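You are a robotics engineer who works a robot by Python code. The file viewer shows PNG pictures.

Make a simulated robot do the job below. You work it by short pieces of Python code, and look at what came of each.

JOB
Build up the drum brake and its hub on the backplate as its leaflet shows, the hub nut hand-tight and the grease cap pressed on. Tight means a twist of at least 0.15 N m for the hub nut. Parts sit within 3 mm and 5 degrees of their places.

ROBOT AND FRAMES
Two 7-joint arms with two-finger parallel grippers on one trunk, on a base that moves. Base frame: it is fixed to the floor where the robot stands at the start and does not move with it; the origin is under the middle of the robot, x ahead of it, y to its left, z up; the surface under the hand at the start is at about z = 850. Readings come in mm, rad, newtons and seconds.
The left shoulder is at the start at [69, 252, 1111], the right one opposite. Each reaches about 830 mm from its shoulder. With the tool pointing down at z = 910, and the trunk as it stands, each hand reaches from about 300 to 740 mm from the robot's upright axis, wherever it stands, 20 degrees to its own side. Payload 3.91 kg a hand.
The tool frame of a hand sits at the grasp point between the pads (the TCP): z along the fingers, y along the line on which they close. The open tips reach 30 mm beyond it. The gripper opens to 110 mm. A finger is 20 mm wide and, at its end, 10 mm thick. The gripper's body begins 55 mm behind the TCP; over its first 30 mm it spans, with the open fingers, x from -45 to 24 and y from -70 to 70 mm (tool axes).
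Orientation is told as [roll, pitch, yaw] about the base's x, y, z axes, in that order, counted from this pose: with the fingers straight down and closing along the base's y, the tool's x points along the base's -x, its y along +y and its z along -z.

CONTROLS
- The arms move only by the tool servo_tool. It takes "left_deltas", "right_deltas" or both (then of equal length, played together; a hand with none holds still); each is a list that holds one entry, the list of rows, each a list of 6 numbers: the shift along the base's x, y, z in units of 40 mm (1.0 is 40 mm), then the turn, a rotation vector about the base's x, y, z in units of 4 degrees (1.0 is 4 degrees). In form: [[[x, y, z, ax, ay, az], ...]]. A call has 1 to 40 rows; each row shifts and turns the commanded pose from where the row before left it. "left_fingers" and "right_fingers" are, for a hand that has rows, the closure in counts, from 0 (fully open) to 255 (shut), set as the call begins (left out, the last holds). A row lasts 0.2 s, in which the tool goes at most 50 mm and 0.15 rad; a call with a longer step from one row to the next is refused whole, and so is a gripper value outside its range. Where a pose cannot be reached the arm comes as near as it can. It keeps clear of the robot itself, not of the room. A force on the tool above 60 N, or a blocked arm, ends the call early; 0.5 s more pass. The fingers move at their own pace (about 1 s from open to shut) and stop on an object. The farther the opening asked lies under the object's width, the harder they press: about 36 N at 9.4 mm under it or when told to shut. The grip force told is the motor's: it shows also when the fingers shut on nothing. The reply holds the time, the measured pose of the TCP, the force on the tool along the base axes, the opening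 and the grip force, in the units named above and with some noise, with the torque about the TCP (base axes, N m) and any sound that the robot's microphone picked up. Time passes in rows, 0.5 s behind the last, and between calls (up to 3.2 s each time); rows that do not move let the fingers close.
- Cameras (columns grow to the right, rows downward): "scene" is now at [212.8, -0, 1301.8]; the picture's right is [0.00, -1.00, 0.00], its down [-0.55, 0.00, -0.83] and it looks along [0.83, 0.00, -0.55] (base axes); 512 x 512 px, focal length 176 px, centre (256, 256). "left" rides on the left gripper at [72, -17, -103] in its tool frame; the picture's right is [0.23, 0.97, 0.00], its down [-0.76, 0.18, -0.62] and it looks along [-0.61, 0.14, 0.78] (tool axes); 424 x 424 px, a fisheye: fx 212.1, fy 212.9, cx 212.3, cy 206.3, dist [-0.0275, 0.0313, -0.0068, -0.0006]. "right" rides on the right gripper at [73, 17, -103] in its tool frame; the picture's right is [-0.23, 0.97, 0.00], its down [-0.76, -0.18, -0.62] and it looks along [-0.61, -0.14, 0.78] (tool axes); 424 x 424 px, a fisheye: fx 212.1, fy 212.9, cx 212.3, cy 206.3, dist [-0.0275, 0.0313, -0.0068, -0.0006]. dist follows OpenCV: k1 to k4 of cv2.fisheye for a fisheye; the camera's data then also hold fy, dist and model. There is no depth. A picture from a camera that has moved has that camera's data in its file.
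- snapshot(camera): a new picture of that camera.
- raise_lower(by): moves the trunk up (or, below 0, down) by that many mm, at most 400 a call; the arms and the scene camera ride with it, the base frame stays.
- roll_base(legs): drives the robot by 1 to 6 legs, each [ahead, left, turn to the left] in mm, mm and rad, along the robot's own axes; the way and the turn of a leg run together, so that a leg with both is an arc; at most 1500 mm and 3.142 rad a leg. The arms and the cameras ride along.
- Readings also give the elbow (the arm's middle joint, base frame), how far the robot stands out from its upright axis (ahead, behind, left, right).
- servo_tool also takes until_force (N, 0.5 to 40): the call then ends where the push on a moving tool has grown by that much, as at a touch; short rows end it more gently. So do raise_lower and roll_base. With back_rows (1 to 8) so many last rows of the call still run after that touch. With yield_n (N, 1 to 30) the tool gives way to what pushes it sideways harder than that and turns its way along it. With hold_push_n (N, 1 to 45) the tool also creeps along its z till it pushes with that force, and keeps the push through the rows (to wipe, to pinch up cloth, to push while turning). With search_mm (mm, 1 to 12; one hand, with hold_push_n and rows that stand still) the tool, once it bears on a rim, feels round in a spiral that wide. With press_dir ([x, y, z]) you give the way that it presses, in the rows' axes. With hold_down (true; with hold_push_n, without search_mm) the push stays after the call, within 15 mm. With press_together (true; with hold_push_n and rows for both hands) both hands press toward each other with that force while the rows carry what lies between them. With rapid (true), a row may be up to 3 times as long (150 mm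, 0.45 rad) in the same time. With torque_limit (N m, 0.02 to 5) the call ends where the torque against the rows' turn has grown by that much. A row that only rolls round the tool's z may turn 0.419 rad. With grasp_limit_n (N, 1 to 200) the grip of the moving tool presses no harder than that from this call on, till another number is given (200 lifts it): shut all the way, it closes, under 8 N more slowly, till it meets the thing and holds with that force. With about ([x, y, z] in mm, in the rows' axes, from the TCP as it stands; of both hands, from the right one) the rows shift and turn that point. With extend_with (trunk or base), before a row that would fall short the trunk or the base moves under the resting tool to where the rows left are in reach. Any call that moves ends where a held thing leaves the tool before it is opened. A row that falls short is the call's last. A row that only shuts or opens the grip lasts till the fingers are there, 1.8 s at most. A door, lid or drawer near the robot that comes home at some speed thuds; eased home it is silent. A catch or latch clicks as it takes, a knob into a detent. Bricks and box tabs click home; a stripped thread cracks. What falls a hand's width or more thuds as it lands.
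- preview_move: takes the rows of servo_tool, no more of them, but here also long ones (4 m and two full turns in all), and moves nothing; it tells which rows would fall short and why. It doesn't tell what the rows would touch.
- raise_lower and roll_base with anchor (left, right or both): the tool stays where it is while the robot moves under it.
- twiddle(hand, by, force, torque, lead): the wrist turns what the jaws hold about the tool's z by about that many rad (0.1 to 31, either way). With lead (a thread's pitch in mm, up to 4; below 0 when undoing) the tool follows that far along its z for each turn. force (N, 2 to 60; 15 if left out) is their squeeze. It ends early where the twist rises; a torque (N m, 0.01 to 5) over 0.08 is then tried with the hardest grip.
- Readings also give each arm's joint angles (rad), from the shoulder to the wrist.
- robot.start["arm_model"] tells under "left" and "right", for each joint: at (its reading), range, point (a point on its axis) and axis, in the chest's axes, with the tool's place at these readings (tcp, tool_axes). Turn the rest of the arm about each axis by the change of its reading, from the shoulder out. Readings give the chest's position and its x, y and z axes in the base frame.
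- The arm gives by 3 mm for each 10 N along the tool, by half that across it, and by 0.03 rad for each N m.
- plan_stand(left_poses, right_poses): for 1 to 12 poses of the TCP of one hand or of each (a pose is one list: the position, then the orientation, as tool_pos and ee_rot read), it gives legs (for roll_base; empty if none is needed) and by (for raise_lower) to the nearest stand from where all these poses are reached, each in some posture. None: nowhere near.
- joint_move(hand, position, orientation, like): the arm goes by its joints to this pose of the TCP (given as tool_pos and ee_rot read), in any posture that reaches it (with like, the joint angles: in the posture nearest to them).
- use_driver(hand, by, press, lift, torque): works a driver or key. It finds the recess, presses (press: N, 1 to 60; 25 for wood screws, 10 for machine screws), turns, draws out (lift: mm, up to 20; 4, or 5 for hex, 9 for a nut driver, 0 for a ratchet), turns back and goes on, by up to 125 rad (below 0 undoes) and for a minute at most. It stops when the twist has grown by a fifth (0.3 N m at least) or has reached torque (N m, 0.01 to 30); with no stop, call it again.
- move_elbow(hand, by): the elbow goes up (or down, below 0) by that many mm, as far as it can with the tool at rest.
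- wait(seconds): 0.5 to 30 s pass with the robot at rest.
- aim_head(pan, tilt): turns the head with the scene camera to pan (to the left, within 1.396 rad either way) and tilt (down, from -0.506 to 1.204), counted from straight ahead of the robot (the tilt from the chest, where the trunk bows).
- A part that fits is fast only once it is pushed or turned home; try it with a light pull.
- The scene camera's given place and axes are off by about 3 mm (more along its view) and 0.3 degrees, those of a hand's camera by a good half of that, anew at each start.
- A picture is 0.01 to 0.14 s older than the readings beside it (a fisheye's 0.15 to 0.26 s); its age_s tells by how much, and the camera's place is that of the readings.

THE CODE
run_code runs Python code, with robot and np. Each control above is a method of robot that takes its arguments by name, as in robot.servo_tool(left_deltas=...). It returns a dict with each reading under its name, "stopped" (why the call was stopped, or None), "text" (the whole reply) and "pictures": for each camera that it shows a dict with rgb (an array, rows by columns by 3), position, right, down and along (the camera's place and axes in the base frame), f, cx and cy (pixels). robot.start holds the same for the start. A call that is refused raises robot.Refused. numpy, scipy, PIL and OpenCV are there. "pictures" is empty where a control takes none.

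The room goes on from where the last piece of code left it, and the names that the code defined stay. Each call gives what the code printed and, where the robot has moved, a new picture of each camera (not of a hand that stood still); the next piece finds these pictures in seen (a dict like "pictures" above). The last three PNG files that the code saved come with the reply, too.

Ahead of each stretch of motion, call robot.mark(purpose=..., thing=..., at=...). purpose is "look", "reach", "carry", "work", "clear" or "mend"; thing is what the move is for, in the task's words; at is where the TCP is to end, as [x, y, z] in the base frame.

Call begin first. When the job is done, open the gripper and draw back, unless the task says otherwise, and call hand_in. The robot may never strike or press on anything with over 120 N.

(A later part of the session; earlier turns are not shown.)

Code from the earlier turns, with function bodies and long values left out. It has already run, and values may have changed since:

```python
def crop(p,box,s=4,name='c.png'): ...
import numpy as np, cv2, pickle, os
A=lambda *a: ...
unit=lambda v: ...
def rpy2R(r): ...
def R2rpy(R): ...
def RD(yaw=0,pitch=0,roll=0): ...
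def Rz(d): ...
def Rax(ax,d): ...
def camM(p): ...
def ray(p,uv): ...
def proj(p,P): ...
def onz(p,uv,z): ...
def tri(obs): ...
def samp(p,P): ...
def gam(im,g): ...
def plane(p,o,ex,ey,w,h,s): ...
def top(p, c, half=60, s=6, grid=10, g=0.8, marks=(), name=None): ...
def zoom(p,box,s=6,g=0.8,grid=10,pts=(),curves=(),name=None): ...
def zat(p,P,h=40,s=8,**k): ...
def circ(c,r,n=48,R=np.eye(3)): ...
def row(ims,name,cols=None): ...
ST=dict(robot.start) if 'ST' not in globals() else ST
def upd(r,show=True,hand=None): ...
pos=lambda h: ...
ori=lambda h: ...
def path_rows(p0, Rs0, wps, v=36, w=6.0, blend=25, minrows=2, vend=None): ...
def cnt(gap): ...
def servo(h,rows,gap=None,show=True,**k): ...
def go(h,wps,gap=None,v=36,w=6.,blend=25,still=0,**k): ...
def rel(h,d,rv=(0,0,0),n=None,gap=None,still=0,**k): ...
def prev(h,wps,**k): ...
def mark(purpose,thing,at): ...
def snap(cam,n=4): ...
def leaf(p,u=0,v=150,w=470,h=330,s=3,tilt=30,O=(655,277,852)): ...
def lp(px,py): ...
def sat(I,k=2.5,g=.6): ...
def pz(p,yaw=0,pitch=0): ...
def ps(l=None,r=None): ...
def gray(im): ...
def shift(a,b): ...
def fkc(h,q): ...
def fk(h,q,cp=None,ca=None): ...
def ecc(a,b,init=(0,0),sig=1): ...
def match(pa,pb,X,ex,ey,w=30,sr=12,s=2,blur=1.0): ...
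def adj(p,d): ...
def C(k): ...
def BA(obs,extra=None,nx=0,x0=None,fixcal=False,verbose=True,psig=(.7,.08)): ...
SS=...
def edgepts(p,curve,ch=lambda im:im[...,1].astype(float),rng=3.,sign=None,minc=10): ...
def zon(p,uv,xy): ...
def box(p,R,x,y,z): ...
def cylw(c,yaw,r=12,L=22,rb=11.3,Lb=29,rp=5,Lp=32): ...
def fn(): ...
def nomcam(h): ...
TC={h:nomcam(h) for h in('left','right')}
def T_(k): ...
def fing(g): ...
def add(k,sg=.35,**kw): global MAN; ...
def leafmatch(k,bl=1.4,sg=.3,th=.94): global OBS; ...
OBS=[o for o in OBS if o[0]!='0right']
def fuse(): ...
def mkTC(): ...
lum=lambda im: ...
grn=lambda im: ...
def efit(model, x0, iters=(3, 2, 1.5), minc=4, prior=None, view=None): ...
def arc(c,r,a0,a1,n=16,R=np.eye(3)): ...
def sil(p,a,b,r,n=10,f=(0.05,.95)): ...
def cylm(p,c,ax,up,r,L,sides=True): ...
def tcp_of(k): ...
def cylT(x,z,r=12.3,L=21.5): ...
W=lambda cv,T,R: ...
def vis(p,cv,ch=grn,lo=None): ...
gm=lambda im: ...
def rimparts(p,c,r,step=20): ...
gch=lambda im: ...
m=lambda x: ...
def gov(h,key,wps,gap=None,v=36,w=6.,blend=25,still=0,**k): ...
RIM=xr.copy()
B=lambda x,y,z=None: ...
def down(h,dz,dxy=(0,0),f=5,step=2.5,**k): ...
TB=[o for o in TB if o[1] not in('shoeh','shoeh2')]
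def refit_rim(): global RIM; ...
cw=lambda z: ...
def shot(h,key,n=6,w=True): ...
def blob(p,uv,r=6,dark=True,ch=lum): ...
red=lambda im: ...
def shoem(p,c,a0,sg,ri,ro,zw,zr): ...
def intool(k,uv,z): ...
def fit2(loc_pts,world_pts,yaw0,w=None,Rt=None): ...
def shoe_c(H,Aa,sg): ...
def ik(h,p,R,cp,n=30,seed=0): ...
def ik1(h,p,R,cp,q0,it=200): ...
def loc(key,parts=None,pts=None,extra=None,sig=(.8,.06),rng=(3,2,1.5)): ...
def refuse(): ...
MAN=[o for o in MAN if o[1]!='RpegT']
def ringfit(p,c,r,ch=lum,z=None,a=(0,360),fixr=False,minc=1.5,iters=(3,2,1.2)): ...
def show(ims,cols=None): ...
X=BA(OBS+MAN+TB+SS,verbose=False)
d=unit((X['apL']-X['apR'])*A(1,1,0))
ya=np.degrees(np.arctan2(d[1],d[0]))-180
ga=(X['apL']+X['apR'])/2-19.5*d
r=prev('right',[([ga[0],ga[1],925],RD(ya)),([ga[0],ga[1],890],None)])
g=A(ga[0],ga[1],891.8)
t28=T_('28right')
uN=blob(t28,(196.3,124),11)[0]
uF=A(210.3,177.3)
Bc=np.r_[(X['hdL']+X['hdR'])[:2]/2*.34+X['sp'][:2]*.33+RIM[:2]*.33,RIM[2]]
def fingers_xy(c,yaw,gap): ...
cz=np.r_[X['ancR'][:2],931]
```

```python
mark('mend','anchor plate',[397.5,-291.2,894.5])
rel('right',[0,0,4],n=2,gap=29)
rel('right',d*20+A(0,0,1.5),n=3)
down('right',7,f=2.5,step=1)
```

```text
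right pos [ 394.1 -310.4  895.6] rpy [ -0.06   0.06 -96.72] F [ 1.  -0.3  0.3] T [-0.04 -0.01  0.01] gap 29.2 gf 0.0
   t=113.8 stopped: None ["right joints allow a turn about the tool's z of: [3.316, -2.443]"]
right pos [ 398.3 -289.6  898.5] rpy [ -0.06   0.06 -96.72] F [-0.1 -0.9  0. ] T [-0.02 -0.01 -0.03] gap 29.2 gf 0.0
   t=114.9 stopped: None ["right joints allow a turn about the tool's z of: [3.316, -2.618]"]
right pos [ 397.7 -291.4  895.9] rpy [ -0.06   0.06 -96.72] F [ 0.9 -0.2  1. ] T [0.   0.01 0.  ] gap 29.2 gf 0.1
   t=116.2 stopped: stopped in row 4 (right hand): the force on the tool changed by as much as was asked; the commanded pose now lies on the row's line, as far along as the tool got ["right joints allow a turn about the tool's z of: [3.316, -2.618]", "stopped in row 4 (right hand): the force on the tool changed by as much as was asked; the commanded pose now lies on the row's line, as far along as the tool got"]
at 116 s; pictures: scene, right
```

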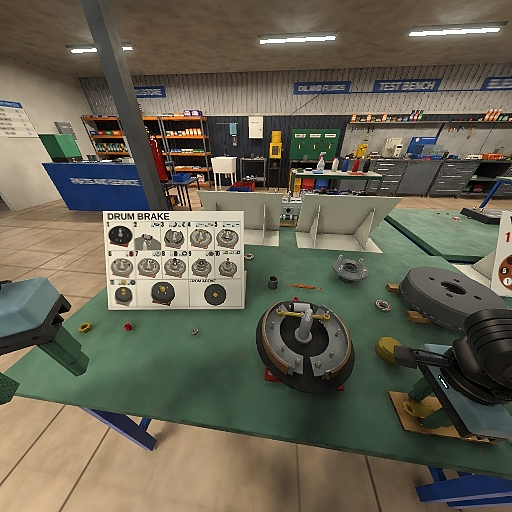

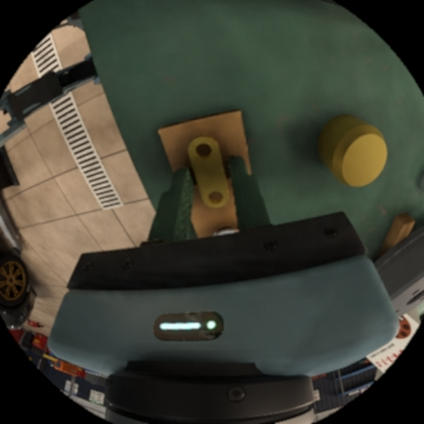

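```python
rel('right',[0,0,0],n=1,gap=0)
p=shot('right','29right')
mark('carry','anchor plate',[456.6,-81.4,965])
q=pos('right')
go('right',[(q+A(3,0,45),None),(q+A(25,25,85),None)],v=22)
p=shot('right','30right')
show([zoom(T_(k),(160,115,260,225),8,g=.6,grid=5) for k in('29right','30right')])
```

```text
right pos [ 397.7 -291.4  895.9] rpy [ -0.06   0.06 -96.72] F [0.4 0.5 0.5] T [0.   0.01 0.02] gap 20.1 gf 35.9
   t=116.8 stopped: None ["right joints allow a turn about the tool's z of: [3.316, -2.618]"]
right pos [ 421.4 -266.7  981.1] rpy [ -0.06   0.06 -96.72] F [ 0.  -1.1  0.2] T [ 0.02 -0.02  0.  ] gap 20.1 gf 35.8
   t=119.0 stopped: None ["right joints allow a turn about the tool's z of: [3.316, -2.618]"]
at 120 s; pictures: scene, right, v046.png
```

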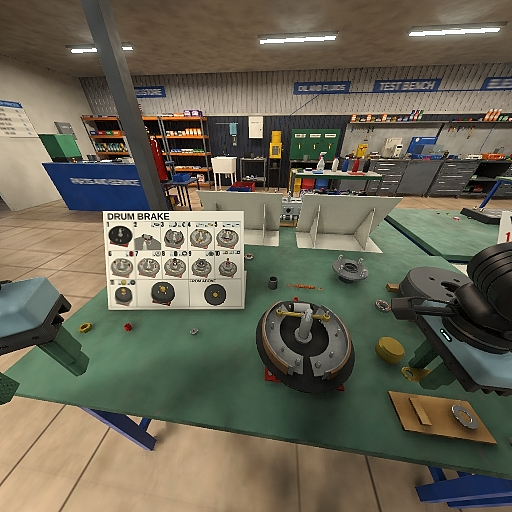

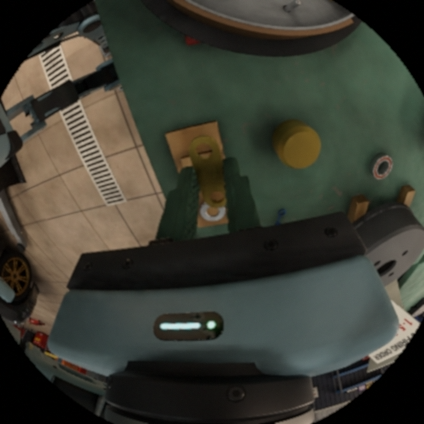

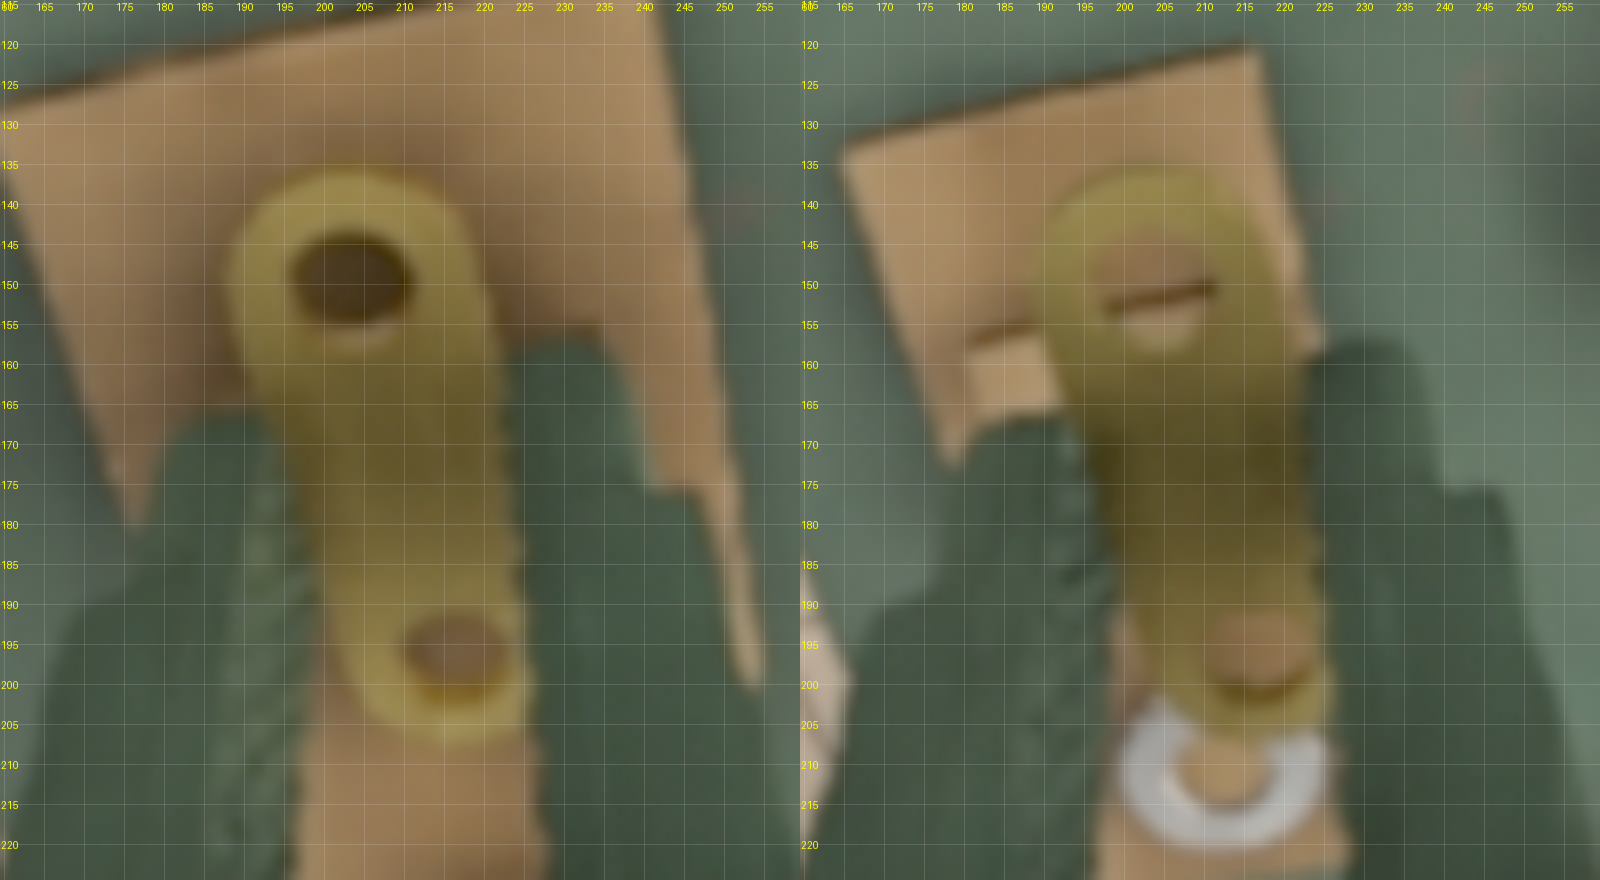

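```python
uN,uF=(203.6,150.7),(216.4,196.8)
for z in(25,26.5,28): print(z,intool('29right',uN,z),intool('29right',uF,z))
aN,aF=intool('29right',uN,26.5),intool('29right',uF,26.5)
t=fit2([aN,aF],[X['ancL'],X['ancR']],-97)
go('right',[([t[0]-3,t[1]-25,985],RD(t[2])),([t[0],t[1],964],None)],v=28)
p=shot('right','31right'); shot('scene','31scene',w=False)
PTS=lambda *n:[X[i] for i in n]
ALLP=('LpegT','RpegT','hdL','hdR','ancL','ancR','sp','Lpeg2','Rpeg2')
show([zoom(p,(150,30,390,230),5,g=.7,pts=PTS(*ALLP),curves=[circ(RIM[:3],RIM[3],90)]),zoom(C('31scene'),(265,320,345,400),9,pts=PTS(*ALLP))])
```

```text
25 [20.9  -0.55 25.  ] [-18.33  -0.45  25.  ]
26.5 [20.28 -0.76 26.5 ] [-19.4   -0.66  26.5 ]
28 [19.66 -0.96 28.  ] [-20.47  -0.87  28.  ]
pose [457.3  -82.05 -97.02] res [-0.01 -0.09  0.01  0.09]
right pos [459.8 -81.2 963.3] rpy [  0.06  -0.17 -97.  ] F [ 0.3 -0.2  0.3] T [0.04 0.02 0.02] gap 20.1 gf 36.2
   t=122.0 stopped: None ["right joints allow a turn about the tool's z of: [3.142, -3.142]"]
at 122 s; pictures: scene, right, v047.png
```

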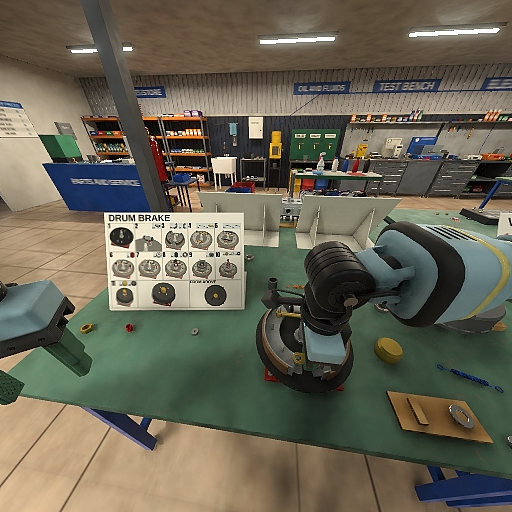

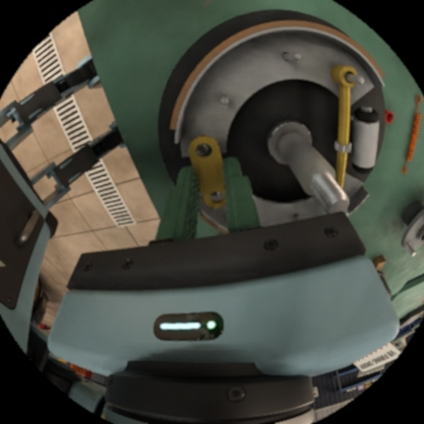

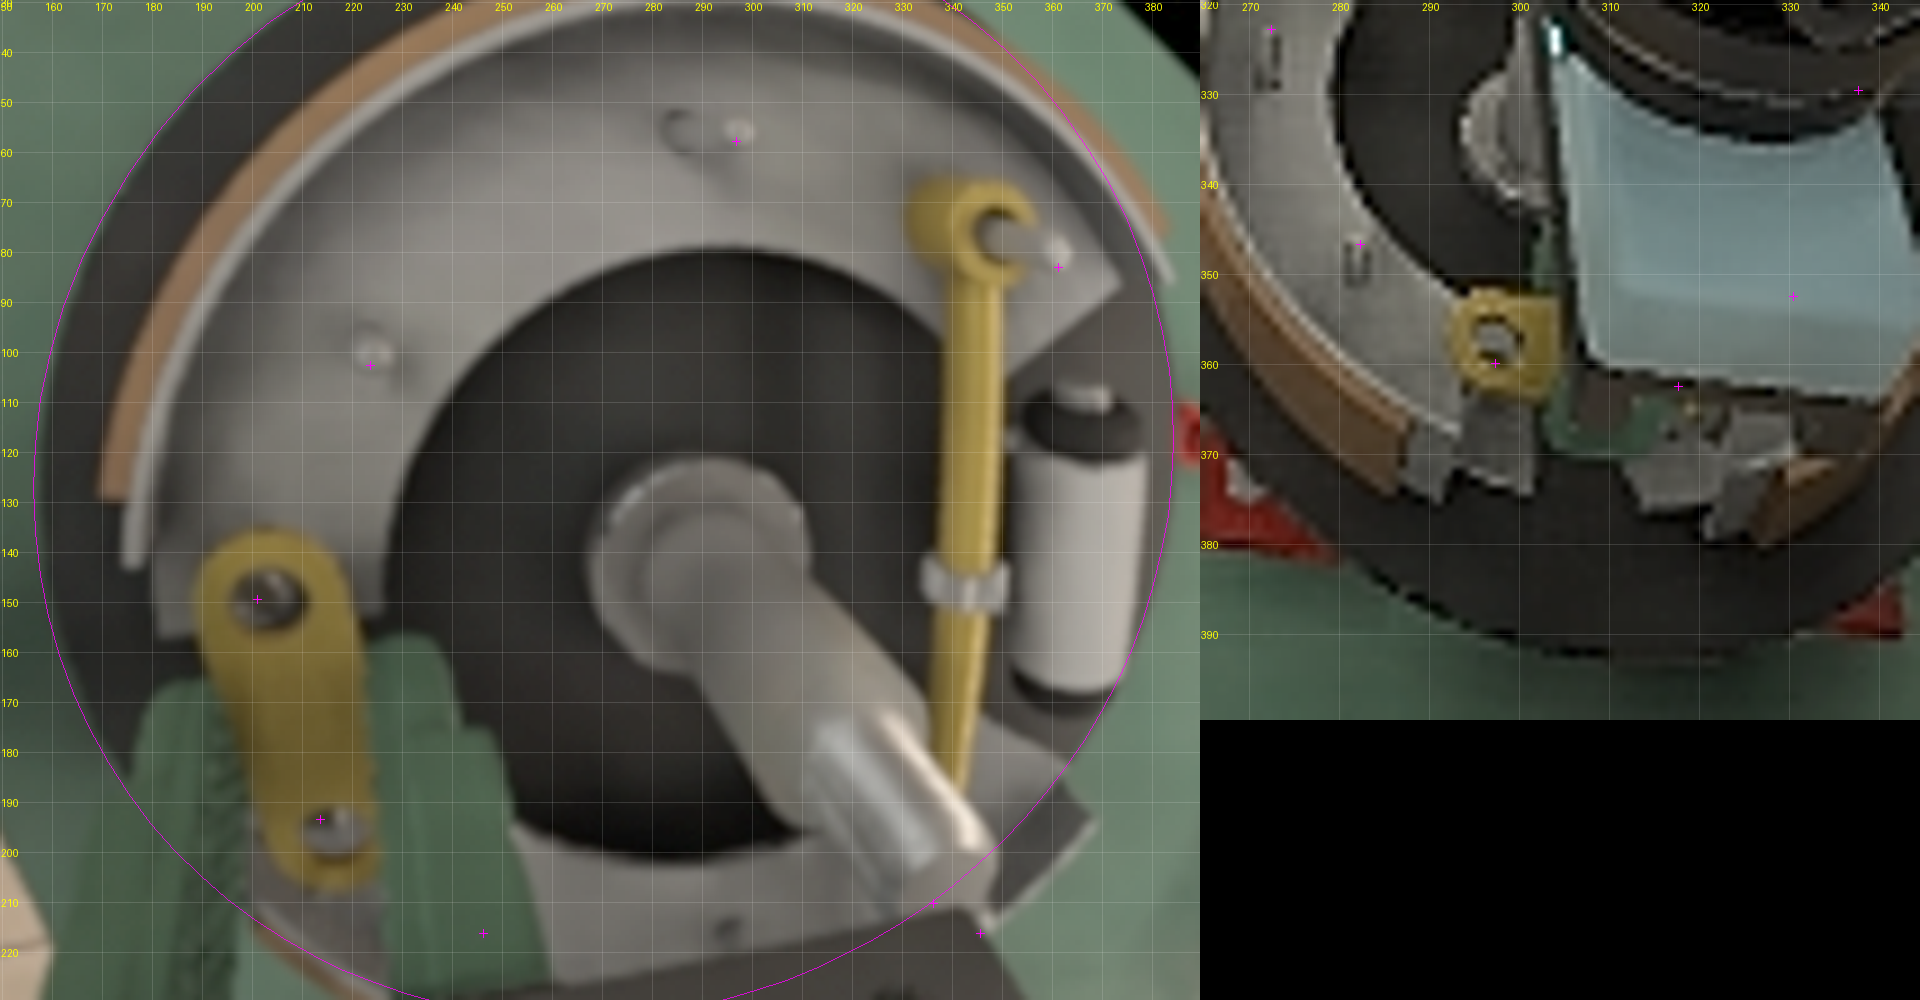

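```python
T,R=loc('31right',[140,160],dict(hdL=(297.3,55.7),Lpeg2=(223.9,100),LpegT=(361,80)),sig=(1.2,.06))
print(T+R@aN,X['ancL'],T+R@aF,X['ancR'])
show([zoom(C('31right'),(185,130,235,210),12,g=.7,grid=5,pts=PTS('ancL','ancR'),curves=[circ(X[n]-A(0,0,2),4.8) for n in('ancL','ancR')])])
```

```text
31right d [-0.66  2.18 -0.3   0.01 -0.02  0.01] parts [140, 160] pt res [-0.15 -0.03  0.62 -0.04  0.03  0.69] rms 0.77
   tcp [458.78 -81.79 964.82] rpy [  0.11  -0.13 -97.09] reading [460.  -81.2 963.5]
[460.58 -61.64 938.27] [459.04 -61.74 929.26] [ 455.78 -101.03  938.36] [ 454.26 -101.31  928.98]
at 122 s; pictures: v048.png
```

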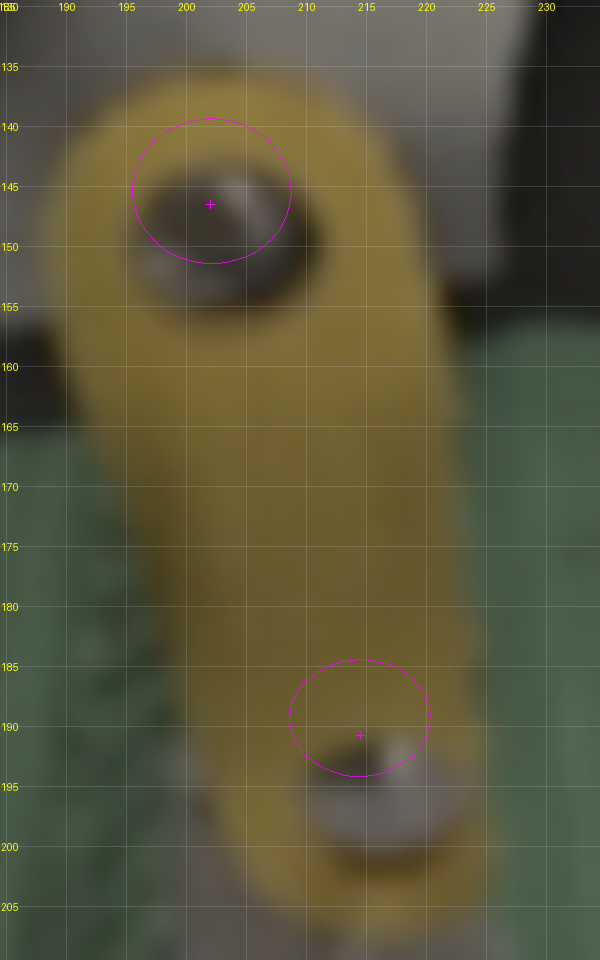

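```python
mark('carry','anchor plate',[457.3,-82,947])
down('right',23,(-1.5,-.2),f=4,step=2)
p=shot('right','32right')
show([zoom(p,(165,110,265,230),8,g=.7)])
```

```text
right pos [457.7 -80.8 948. ] rpy [  0.06  -0.06 -97.  ] F [0.  0.3 0.2] T [0.   0.02 0.03] gap 20.1 gf 35.5
   t=125.3 stopped: stopped in row 11 (right hand): the force on the tool changed by as much as was asked; the commanded pose now lies on the row's line, as far along as the tool got ["right joints allow a turn about the tool's z of: [3.142, -3.142]", "stopped in row 11 (right hand): the force on the tool changed by as much as was asked; the commanded pose now lies on the row's line, as far along as the tool got"]
at 126 s; pictures: scene, right, v049.png
```

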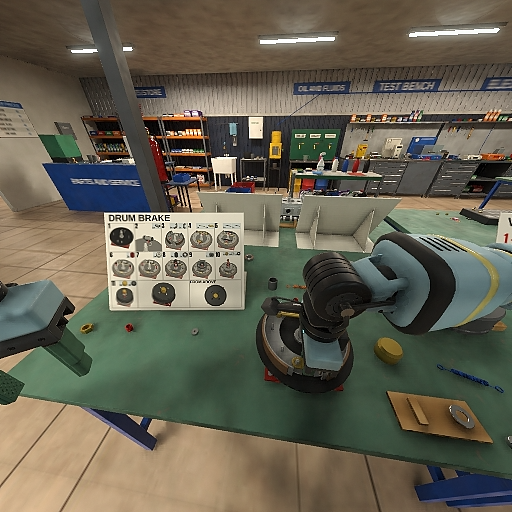

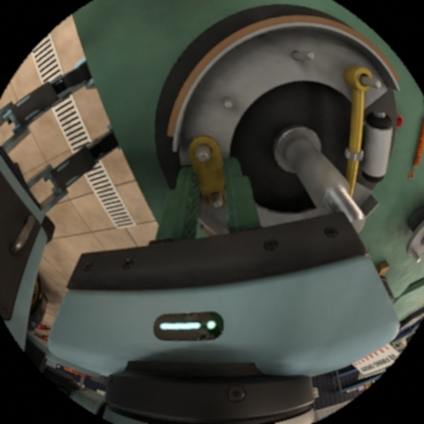

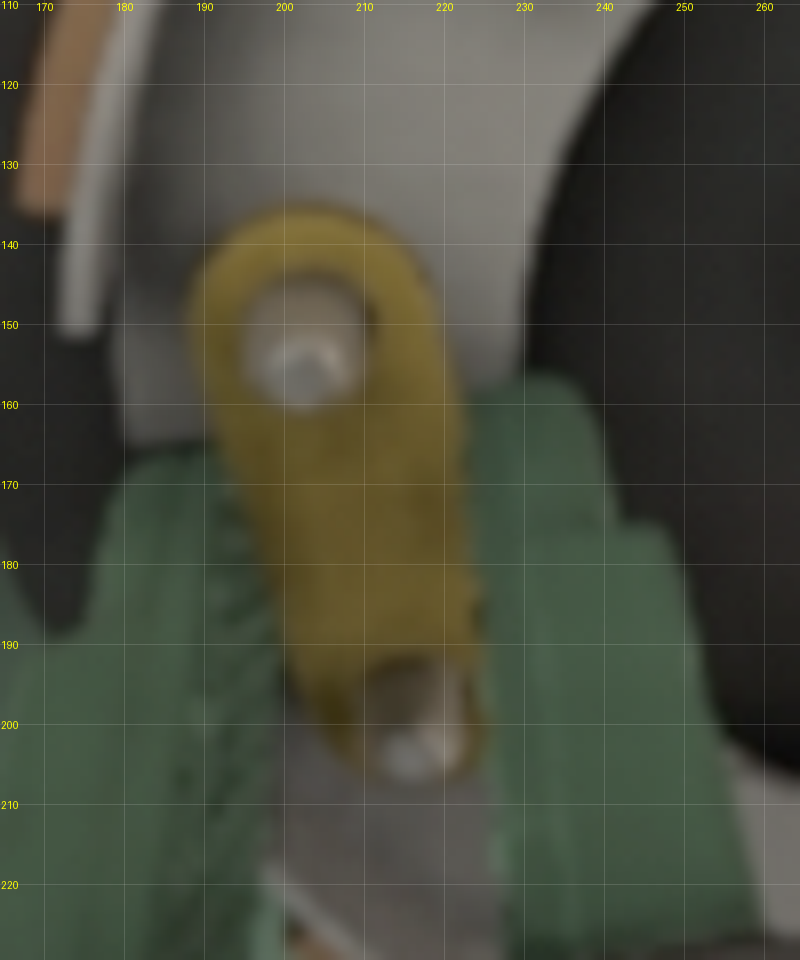

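```python
mark('clear','anchor plate',[457,-100,1000])
rel('right',[0,0,0],n=2,gap=28)
cb=(X['blL']+X['blR'])/2; d=unit((X['blL']-X['blR'])*A(1,1,0)); yb=np.degrees(np.arctan2(d[1],d[0]))-180; print(cb,yb)
mark('reach','lower return spring',[cb[0],cb[1],915])
q=pos('right')
go('right',[(q+A(0,0,50),None),([cb[0],cb[1]+50,985],RD(yb)),([cb[0],cb[1],915],None)],blend=18)
p=shot('right','33right'); shot('scene','33scene',w=False)
show([zoom(p,(150,70,270,220),7,g=.7,pts=PTS('blL','blR')),zoom(C('33scene'),(250,295,360,400),9)])
```

```text
right pos [457.7 -80.8 948. ] rpy [  0.06  -0.06 -97.  ] F [ 0.4 -0.4  0.1] T [0.   0.02 0.  ] gap 28.1 gf 0.1
   t=126.5 stopped: None ["right joints allow a turn about the tool's z of: [3.142, -3.142]"]
[ 458.3  -459.99  850.38] -116.78507276905479
right pos [ 457.2 -459.7  914.8] rpy [  -0.17    0.   -116.71] F [ 0.2  1.1 -0.4] T [-0.03 -0.02  0.03] gap 28.1 gf 0.1
   t=130.0 stopped: None ["right joints allow a turn about the tool's z of: [3.665, -2.269]"]
at 130 s; pictures: scene, right, v050.png
```

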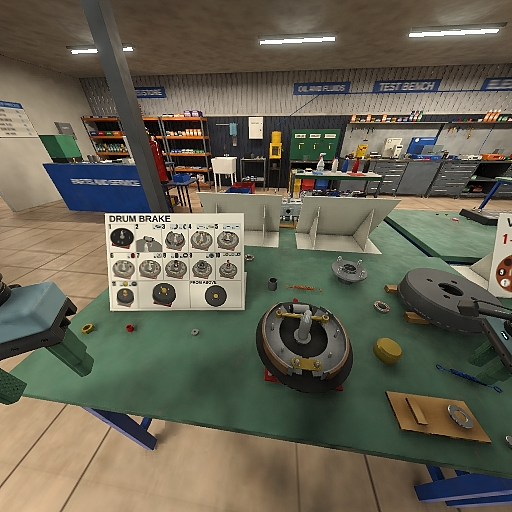

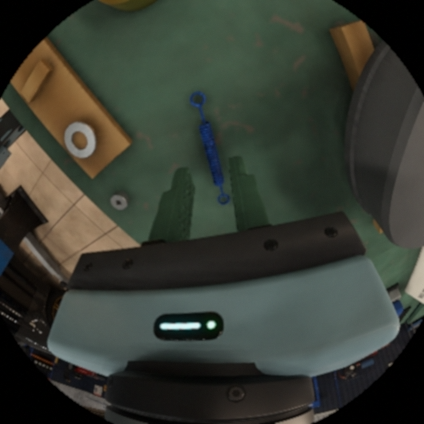

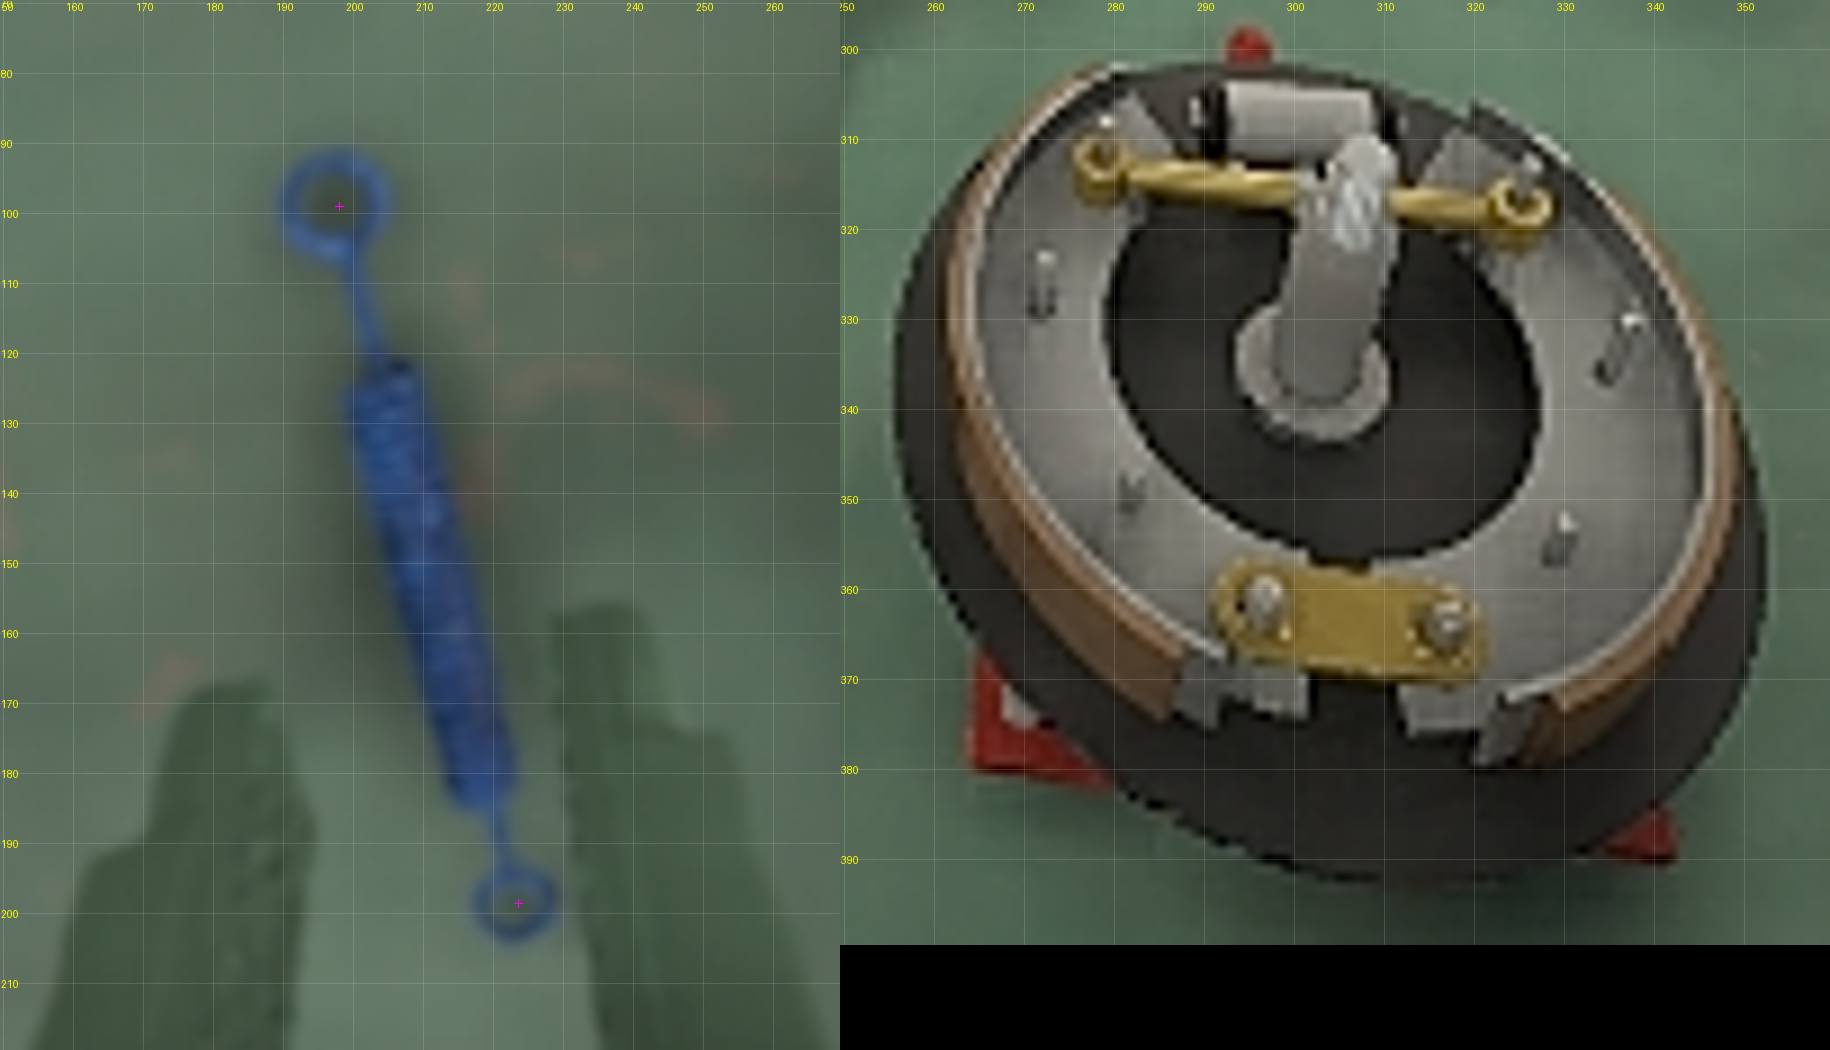

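```python
add('33right',.35,blL=(197.3,98.8),blR=(223,198.3))
add('33scene',.35,LpegT=(279.2,308),RpegT=(326.5,312.7),hdL=(272.4,323.1),hdR=(337.6,330.1),Rpeg2=(330.2,352.6),sp=(307.8,313),ancL=(297.1,360.6),ancR=(317.4,363)); leafmatch('33scene')
add('26scene',.35,RpegT=(333.2,325.2),hdL=(274,337.4),hdR=(346.1,345.7),Rpeg2=(338.5,372.6),Lpeg2=(285.4,365.4),sp=(313.6,327.2),ancL=(302.1,381.6),ancR=(324.8,384.4)); leafmatch('26scene')
add('22scene',.3,RpegT=(285.8,338.1))
add('31right',.4,hdL=(297.3,55.7),Lpeg2=(223.9,100),LpegT=(361,80)); add('27right',.35,apL=(198.1,114),apR=(209.6,158.8),wsh=(222.4,207.6))
X=BA(OBS+MAN+TB+SS,verbose=False); mkTC(); refit_rim()
for n in X:
    if n.startswith(('bl','wsh','cup','Rp','Lp','hd','anc','sp')): print(n,X[n])
print(TC['right']['position'],TC['left']['position'],np.linalg.norm(X['blL']-X['blR']),np.linalg.norm(X['Lpeg2']-X['Rpeg2']),tcp_of('33right')[0])
cb=(X['blL']+X['blR'])/2; d=unit((X['blL']-X['blR'])*A(1,1,0)); yb=np.degrees(np.arctan2(d[1],d[0]))-180
gov('right','33right',[([cb[0],cb[1],881.3],RD(yb))],v=14)
rel('right',[0,0,0],n=1,gap=0)
p=shot('right','34right')
show([zoom(T_('34right'),(160,80,260,240),6,g=.6)])
```

```text
33scene 52
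26scene 55
fit [527.63 -90.11 898.65 113.9 ] rms 0.17 n [8, 8, 8, 8, 8, 8, 8, 8, 8, 8, 8, 8, 8, 8, 8, 8, 8, 8, 8, 8, 8, 8, 8, 7, 8, 8, 8, 8, 8, 8, 8, 8, 8, 8, 8, 8, 8, 8, 8, 8, 8, 8, 8, 8, 8, 8]
Lpeg2 [485.54 -34.36 930.84]
LpegT [577.44 -38.03 946.68]
Rpeg2 [ 473.38 -133.34  929.95]
RpegT [ 563.22 -152.38  945.98]
ancL [459.19 -61.52 929.06]
ancR [ 454.41 -101.13  928.83]
anch [ 396.73 -295.14  865.37]
blL [ 480.86 -415.48  849.53]
blR [ 435.84 -504.62  850.2 ]
cupR [ 353.59 -434.59  856.83]
hdL [537.27 -17.14 940.52]
hdR [ 519.08 -163.53  940.61]
sp [527.48 -90.3  993.29]
wsh [ 388.   -365.85  865.78]
[  75.01   18.03 -106.59] [  72.35  -16.72 -102.81] 99.86652114180704 99.7256951004046 [ 457.91 -460.14  914.22]
right pos [ 458.6 -459.1  879.8] rpy [  -0.17    0.   -116.71] F [-1.2 -0.6 -0.9] T [0.   0.03 0.02] gap 28.1 gf 0.0
   t=131.7 stopped: None ["right joints allow a turn about the tool's z of: [3.665, -2.269]"]
right pos [ 458.6 -459.1  879.8] rpy [  -0.06    0.   -116.71] F [ 0.9 -0.2  0.3] T [0.   0.02 0.  ] gap 8.3 gf 36.1
   t=132.5 stopped: None ["right joints allow a turn about the tool's z of: [3.665, -2.269]"]
at 133 s; pictures: scene, right, v051.png
```

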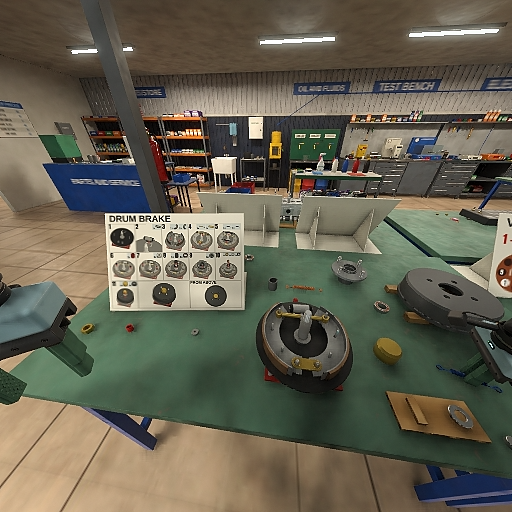

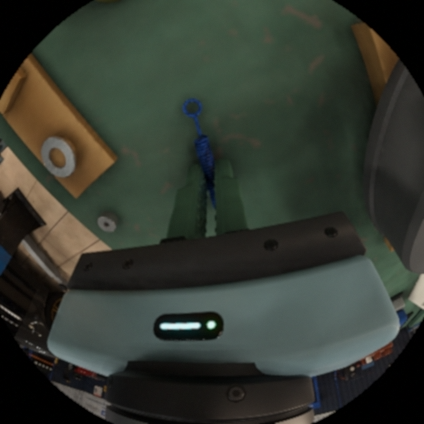

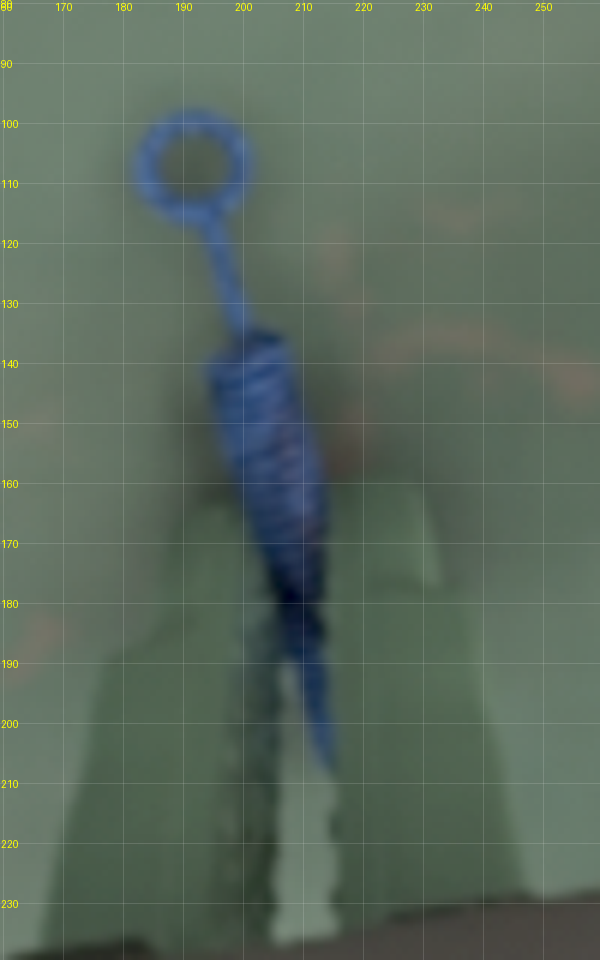

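```python
bN=intool('34right',(191.6,107.3),30.5); print(bN)
bF=A(bN[0]-99.8,-.7-(bN[1]+.7),30.5)
t=fit2([bN,bF],[X['Lpeg2'],X['Rpeg2']],-97)
mark('carry','lower return spring',[t[0],t[1],967])
q=pos('right')
go('right',[(q+A(0,10,95),None),([t[0]-6,t[1]-50,990],RD(t[2])),([t[0],t[1],967],None)],blend=28)
p=shot('right','35right'); shot('scene','35scene',w=False)
show([zoom(p,(150,30,390,230),5,g=.7,pts=PTS(*ALLP),curves=[circ(RIM[:3],RIM[3],90)]),zoom(C('35scene'),(265,310,345,390),9,pts=PTS(*ALLP))])
```

```text
[50.53 -0.97 30.5 ]
pose [480.08 -84.56 -97.32] res [ 0.    0.04 -0.   -0.04]
right pos [480.4 -85.9 968.2] rpy [  0.34  -0.11 -97.29] F [ 0.2 -0.2 -0.6] T [-0.02  0.    0.04] gap 8.3 gf 36.1
   t=136.5 stopped: None ["right joints allow a turn about the tool's z of: [2.967, -2.967]"]
at 137 s; pictures: scene, right, v052.png
```

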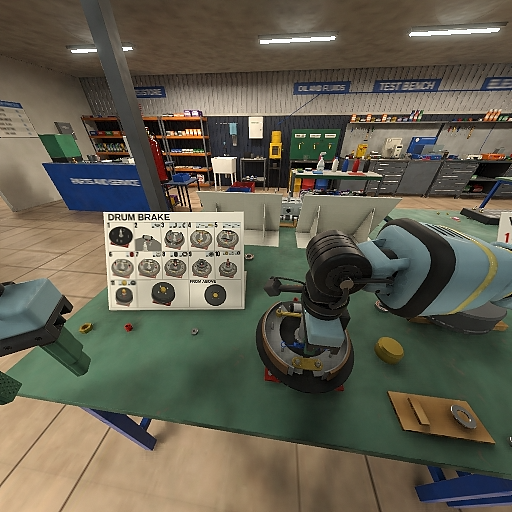

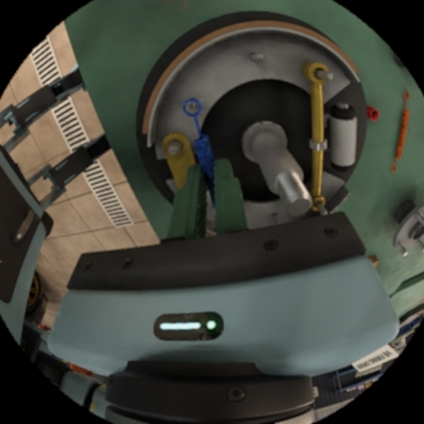

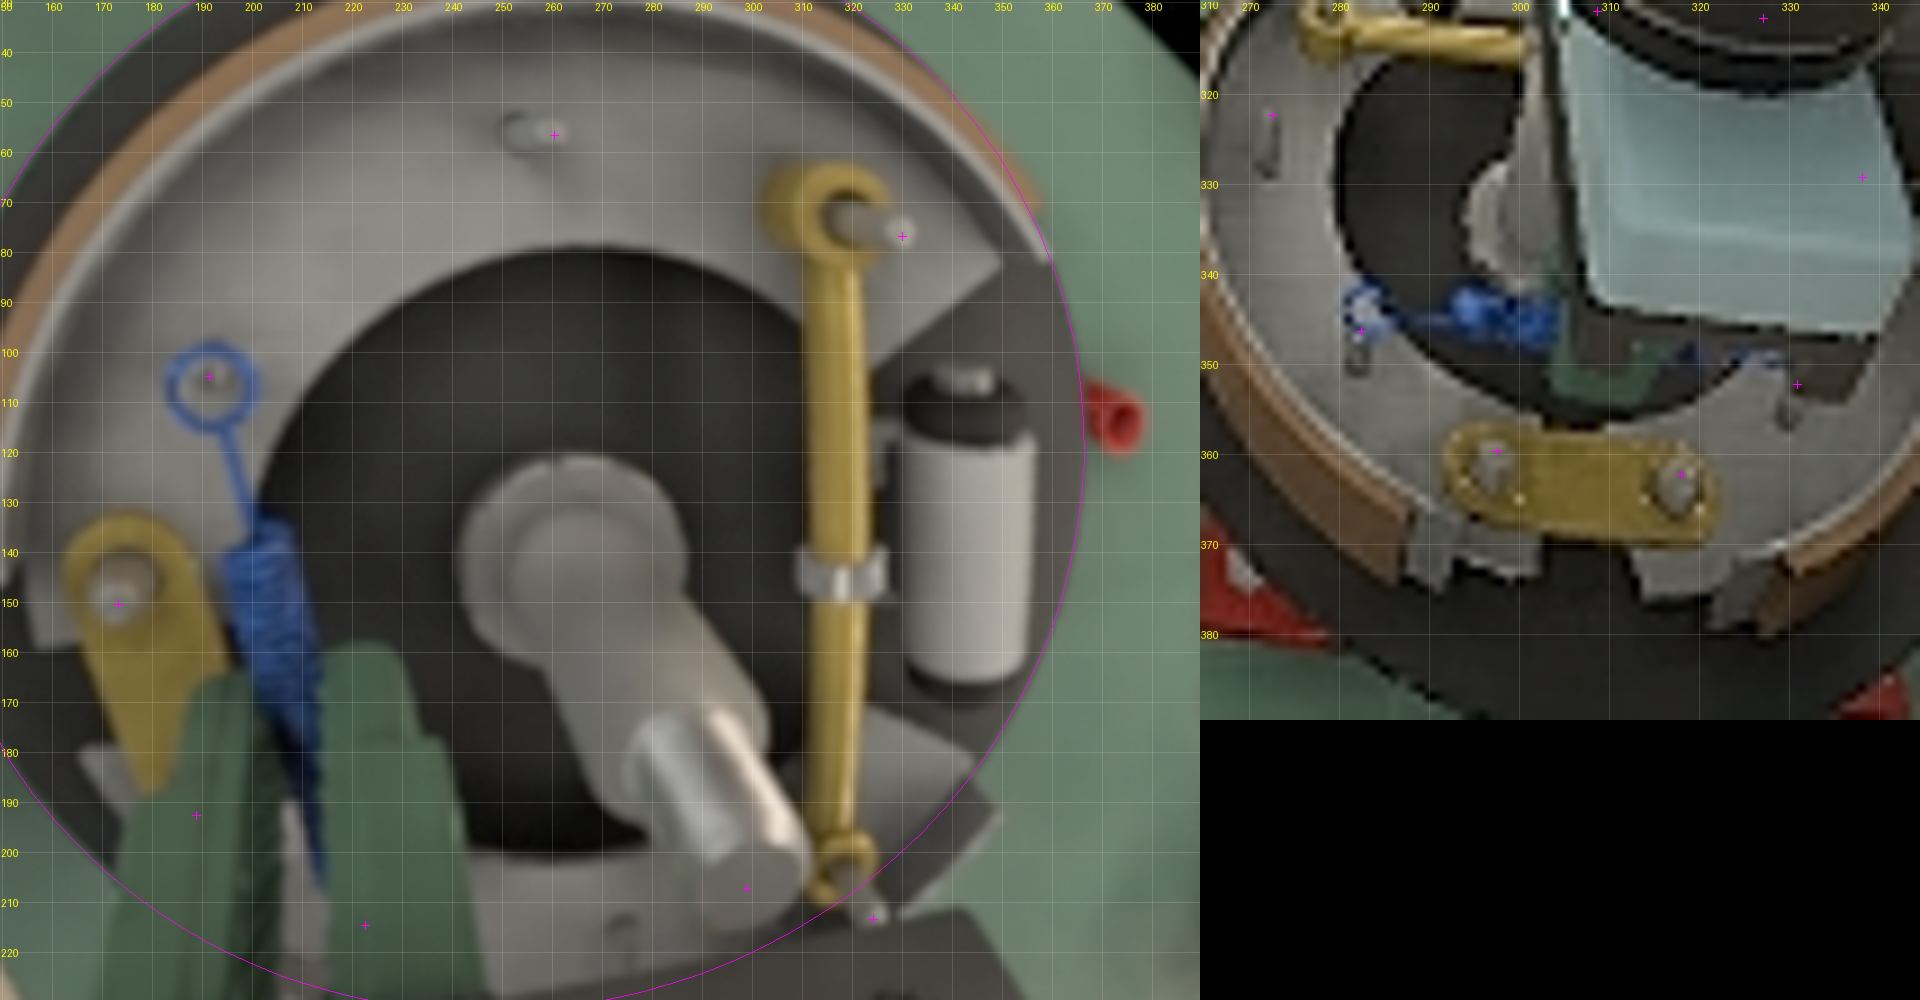

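```python
T,R=loc('35right',[140,160],dict(hdL=(260.2,55.7),LpegT=(329.8,75.8),RpegT=(324.3,212.5),sp=(298.8,206.8),ancL=(172.6,150)),sig=(1.2,.06))
bN=intool('35right',(192,106.8),30.5); bF=A(bN[0]-99.8,-.7-(bN[1]+.7),30.5)
eL,eR=X['Lpeg2']-(T+R@bN),X['Rpeg2']-(T+R@bF); print(eL,eR)
dxy=(eL+eR)[:2]/2
assert np.linalg.norm(dxy)<3 and np.linalg.norm((eL-eR)[:2])<2
down('right',25,dxy,f=3,step=2)
p=shot('right','36right'); shot('scene','36scene',w=False)
show([zoom(p,(160,80,260,240),6,g=.7),zoom(C('36scene'),(265,320,345,390),11)])
```

```text
35right d [-0.03  0.57 -0.17 -0.01 -0.04  0.01] parts [140, 160] pt res [ 0.19  0.33 -0.    0.28  0.06  0.3   0.01 -0.83  0.93 -0.23] rms 0.80
   tcp [480.08 -85.4  968.63] rpy [  0.32  -0.12 -97.37] reading [480.4 -86.1 968.2]
[-0.58  0.68 -7.17] [ 0.19  0.66 -8.28]
right pos [478.2 -84.1 950.8] rpy [  0.34  -0.11 -97.29] F [ 0.1 -0.6  1.4] T [0.01 0.02 0.01] gap 8.3 gf 36.4
   t=139.7 stopped: stopped in row 11 (right hand): the force on the tool changed by as much as was asked; the commanded pose now lies on the row's line, as far along as the tool got ["right joints allow a turn about the tool's z of: [2.967, -2.967]", "stopped in row 11 (right hand): the force on the tool changed by as much as was asked; the commanded pose now lies on the row's line, as far along as the tool got"]
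at 140 s; pictures: scene, right, v053.png
```

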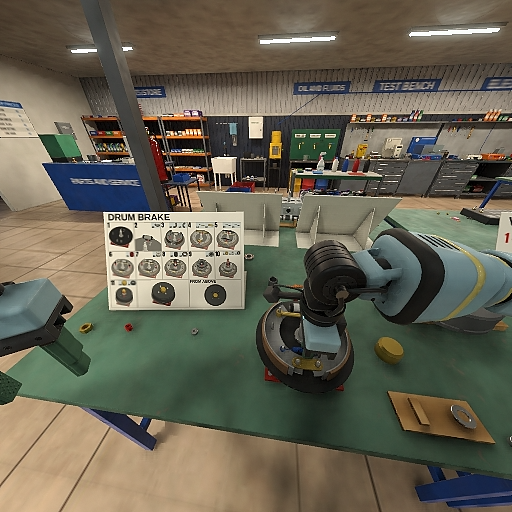

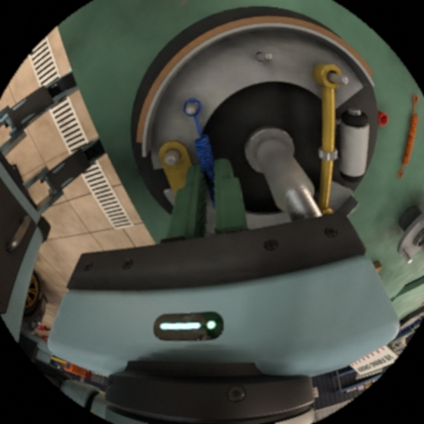

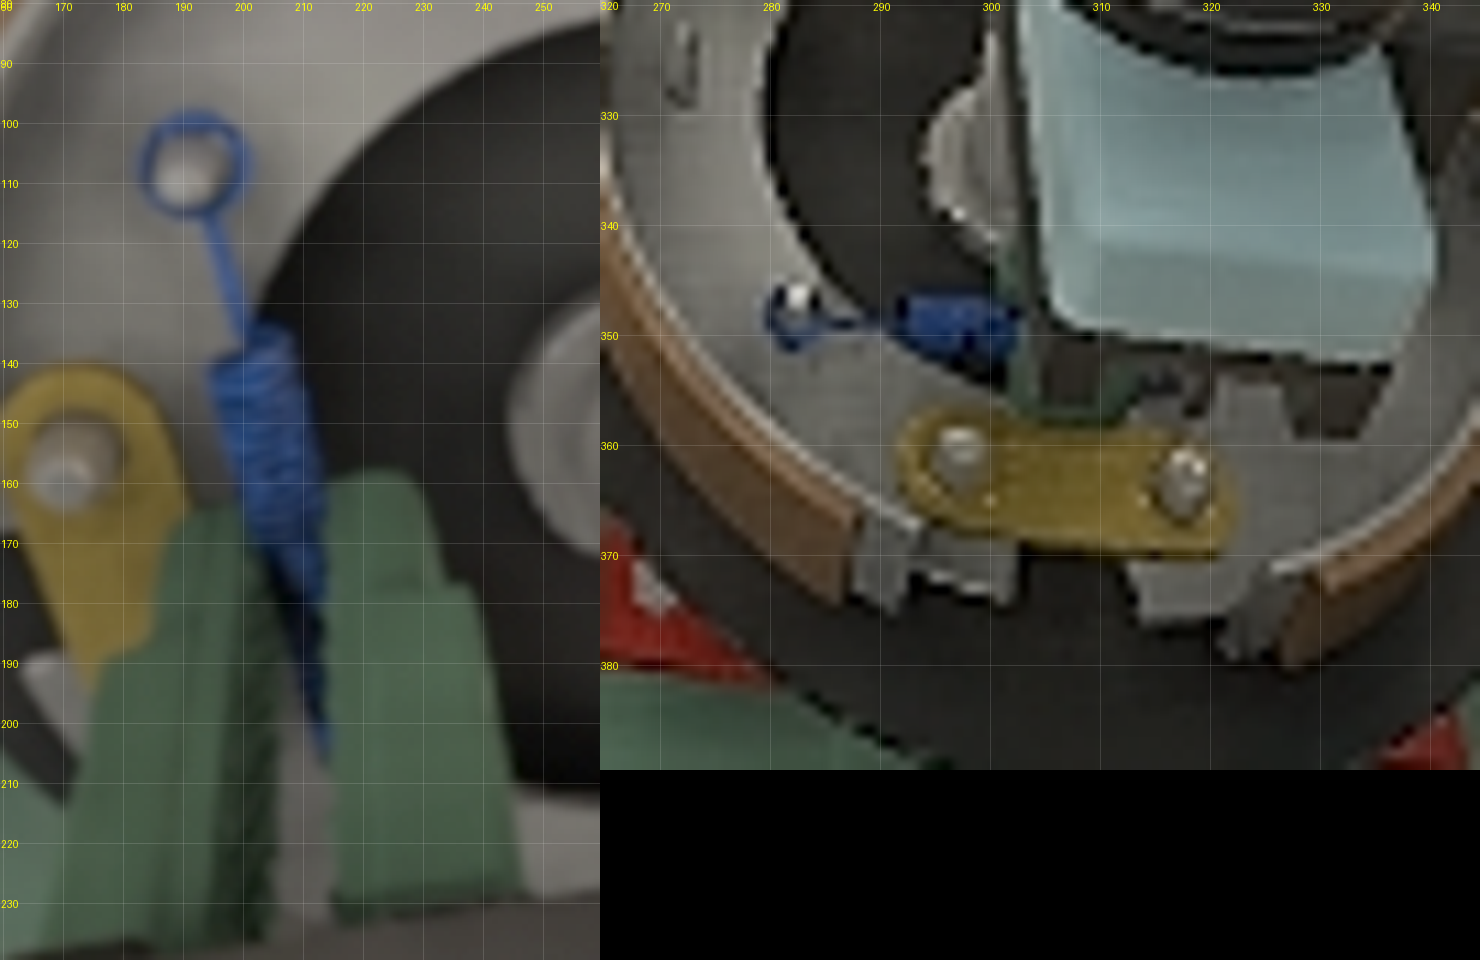

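```python
loc('8left',pts=dict(hdR=(358.9,118.3)),sig=(2,.1)); loc('18scene',parts=[0,20,40,60,300,320,340],sig=(2,.15))
show([top(C(k),[735,-130,851],half=95,s=4.5,grid=20) for k in('11left','8left','24right','18scene')],2)
```

```text
8left d [-0.08  0.74 -1.16  0.03 -0.01  0.01] parts [220, 240, 260, 280, 320, 340] pt res [0.05 0.22] rms 0.34
   tcp [597.09 -99.46 942.01] rpy [ 0.03 -0.01 83.07] reading [597.6 -98.9 940.2]
18scene d [ 0.01 -0.09 -0.27 -0.01  0.   -0.  ] parts [0, 20, 40, 60, 300, 320, 340] pt res  rms 0.17
at 140 s; pictures: v054.png
```

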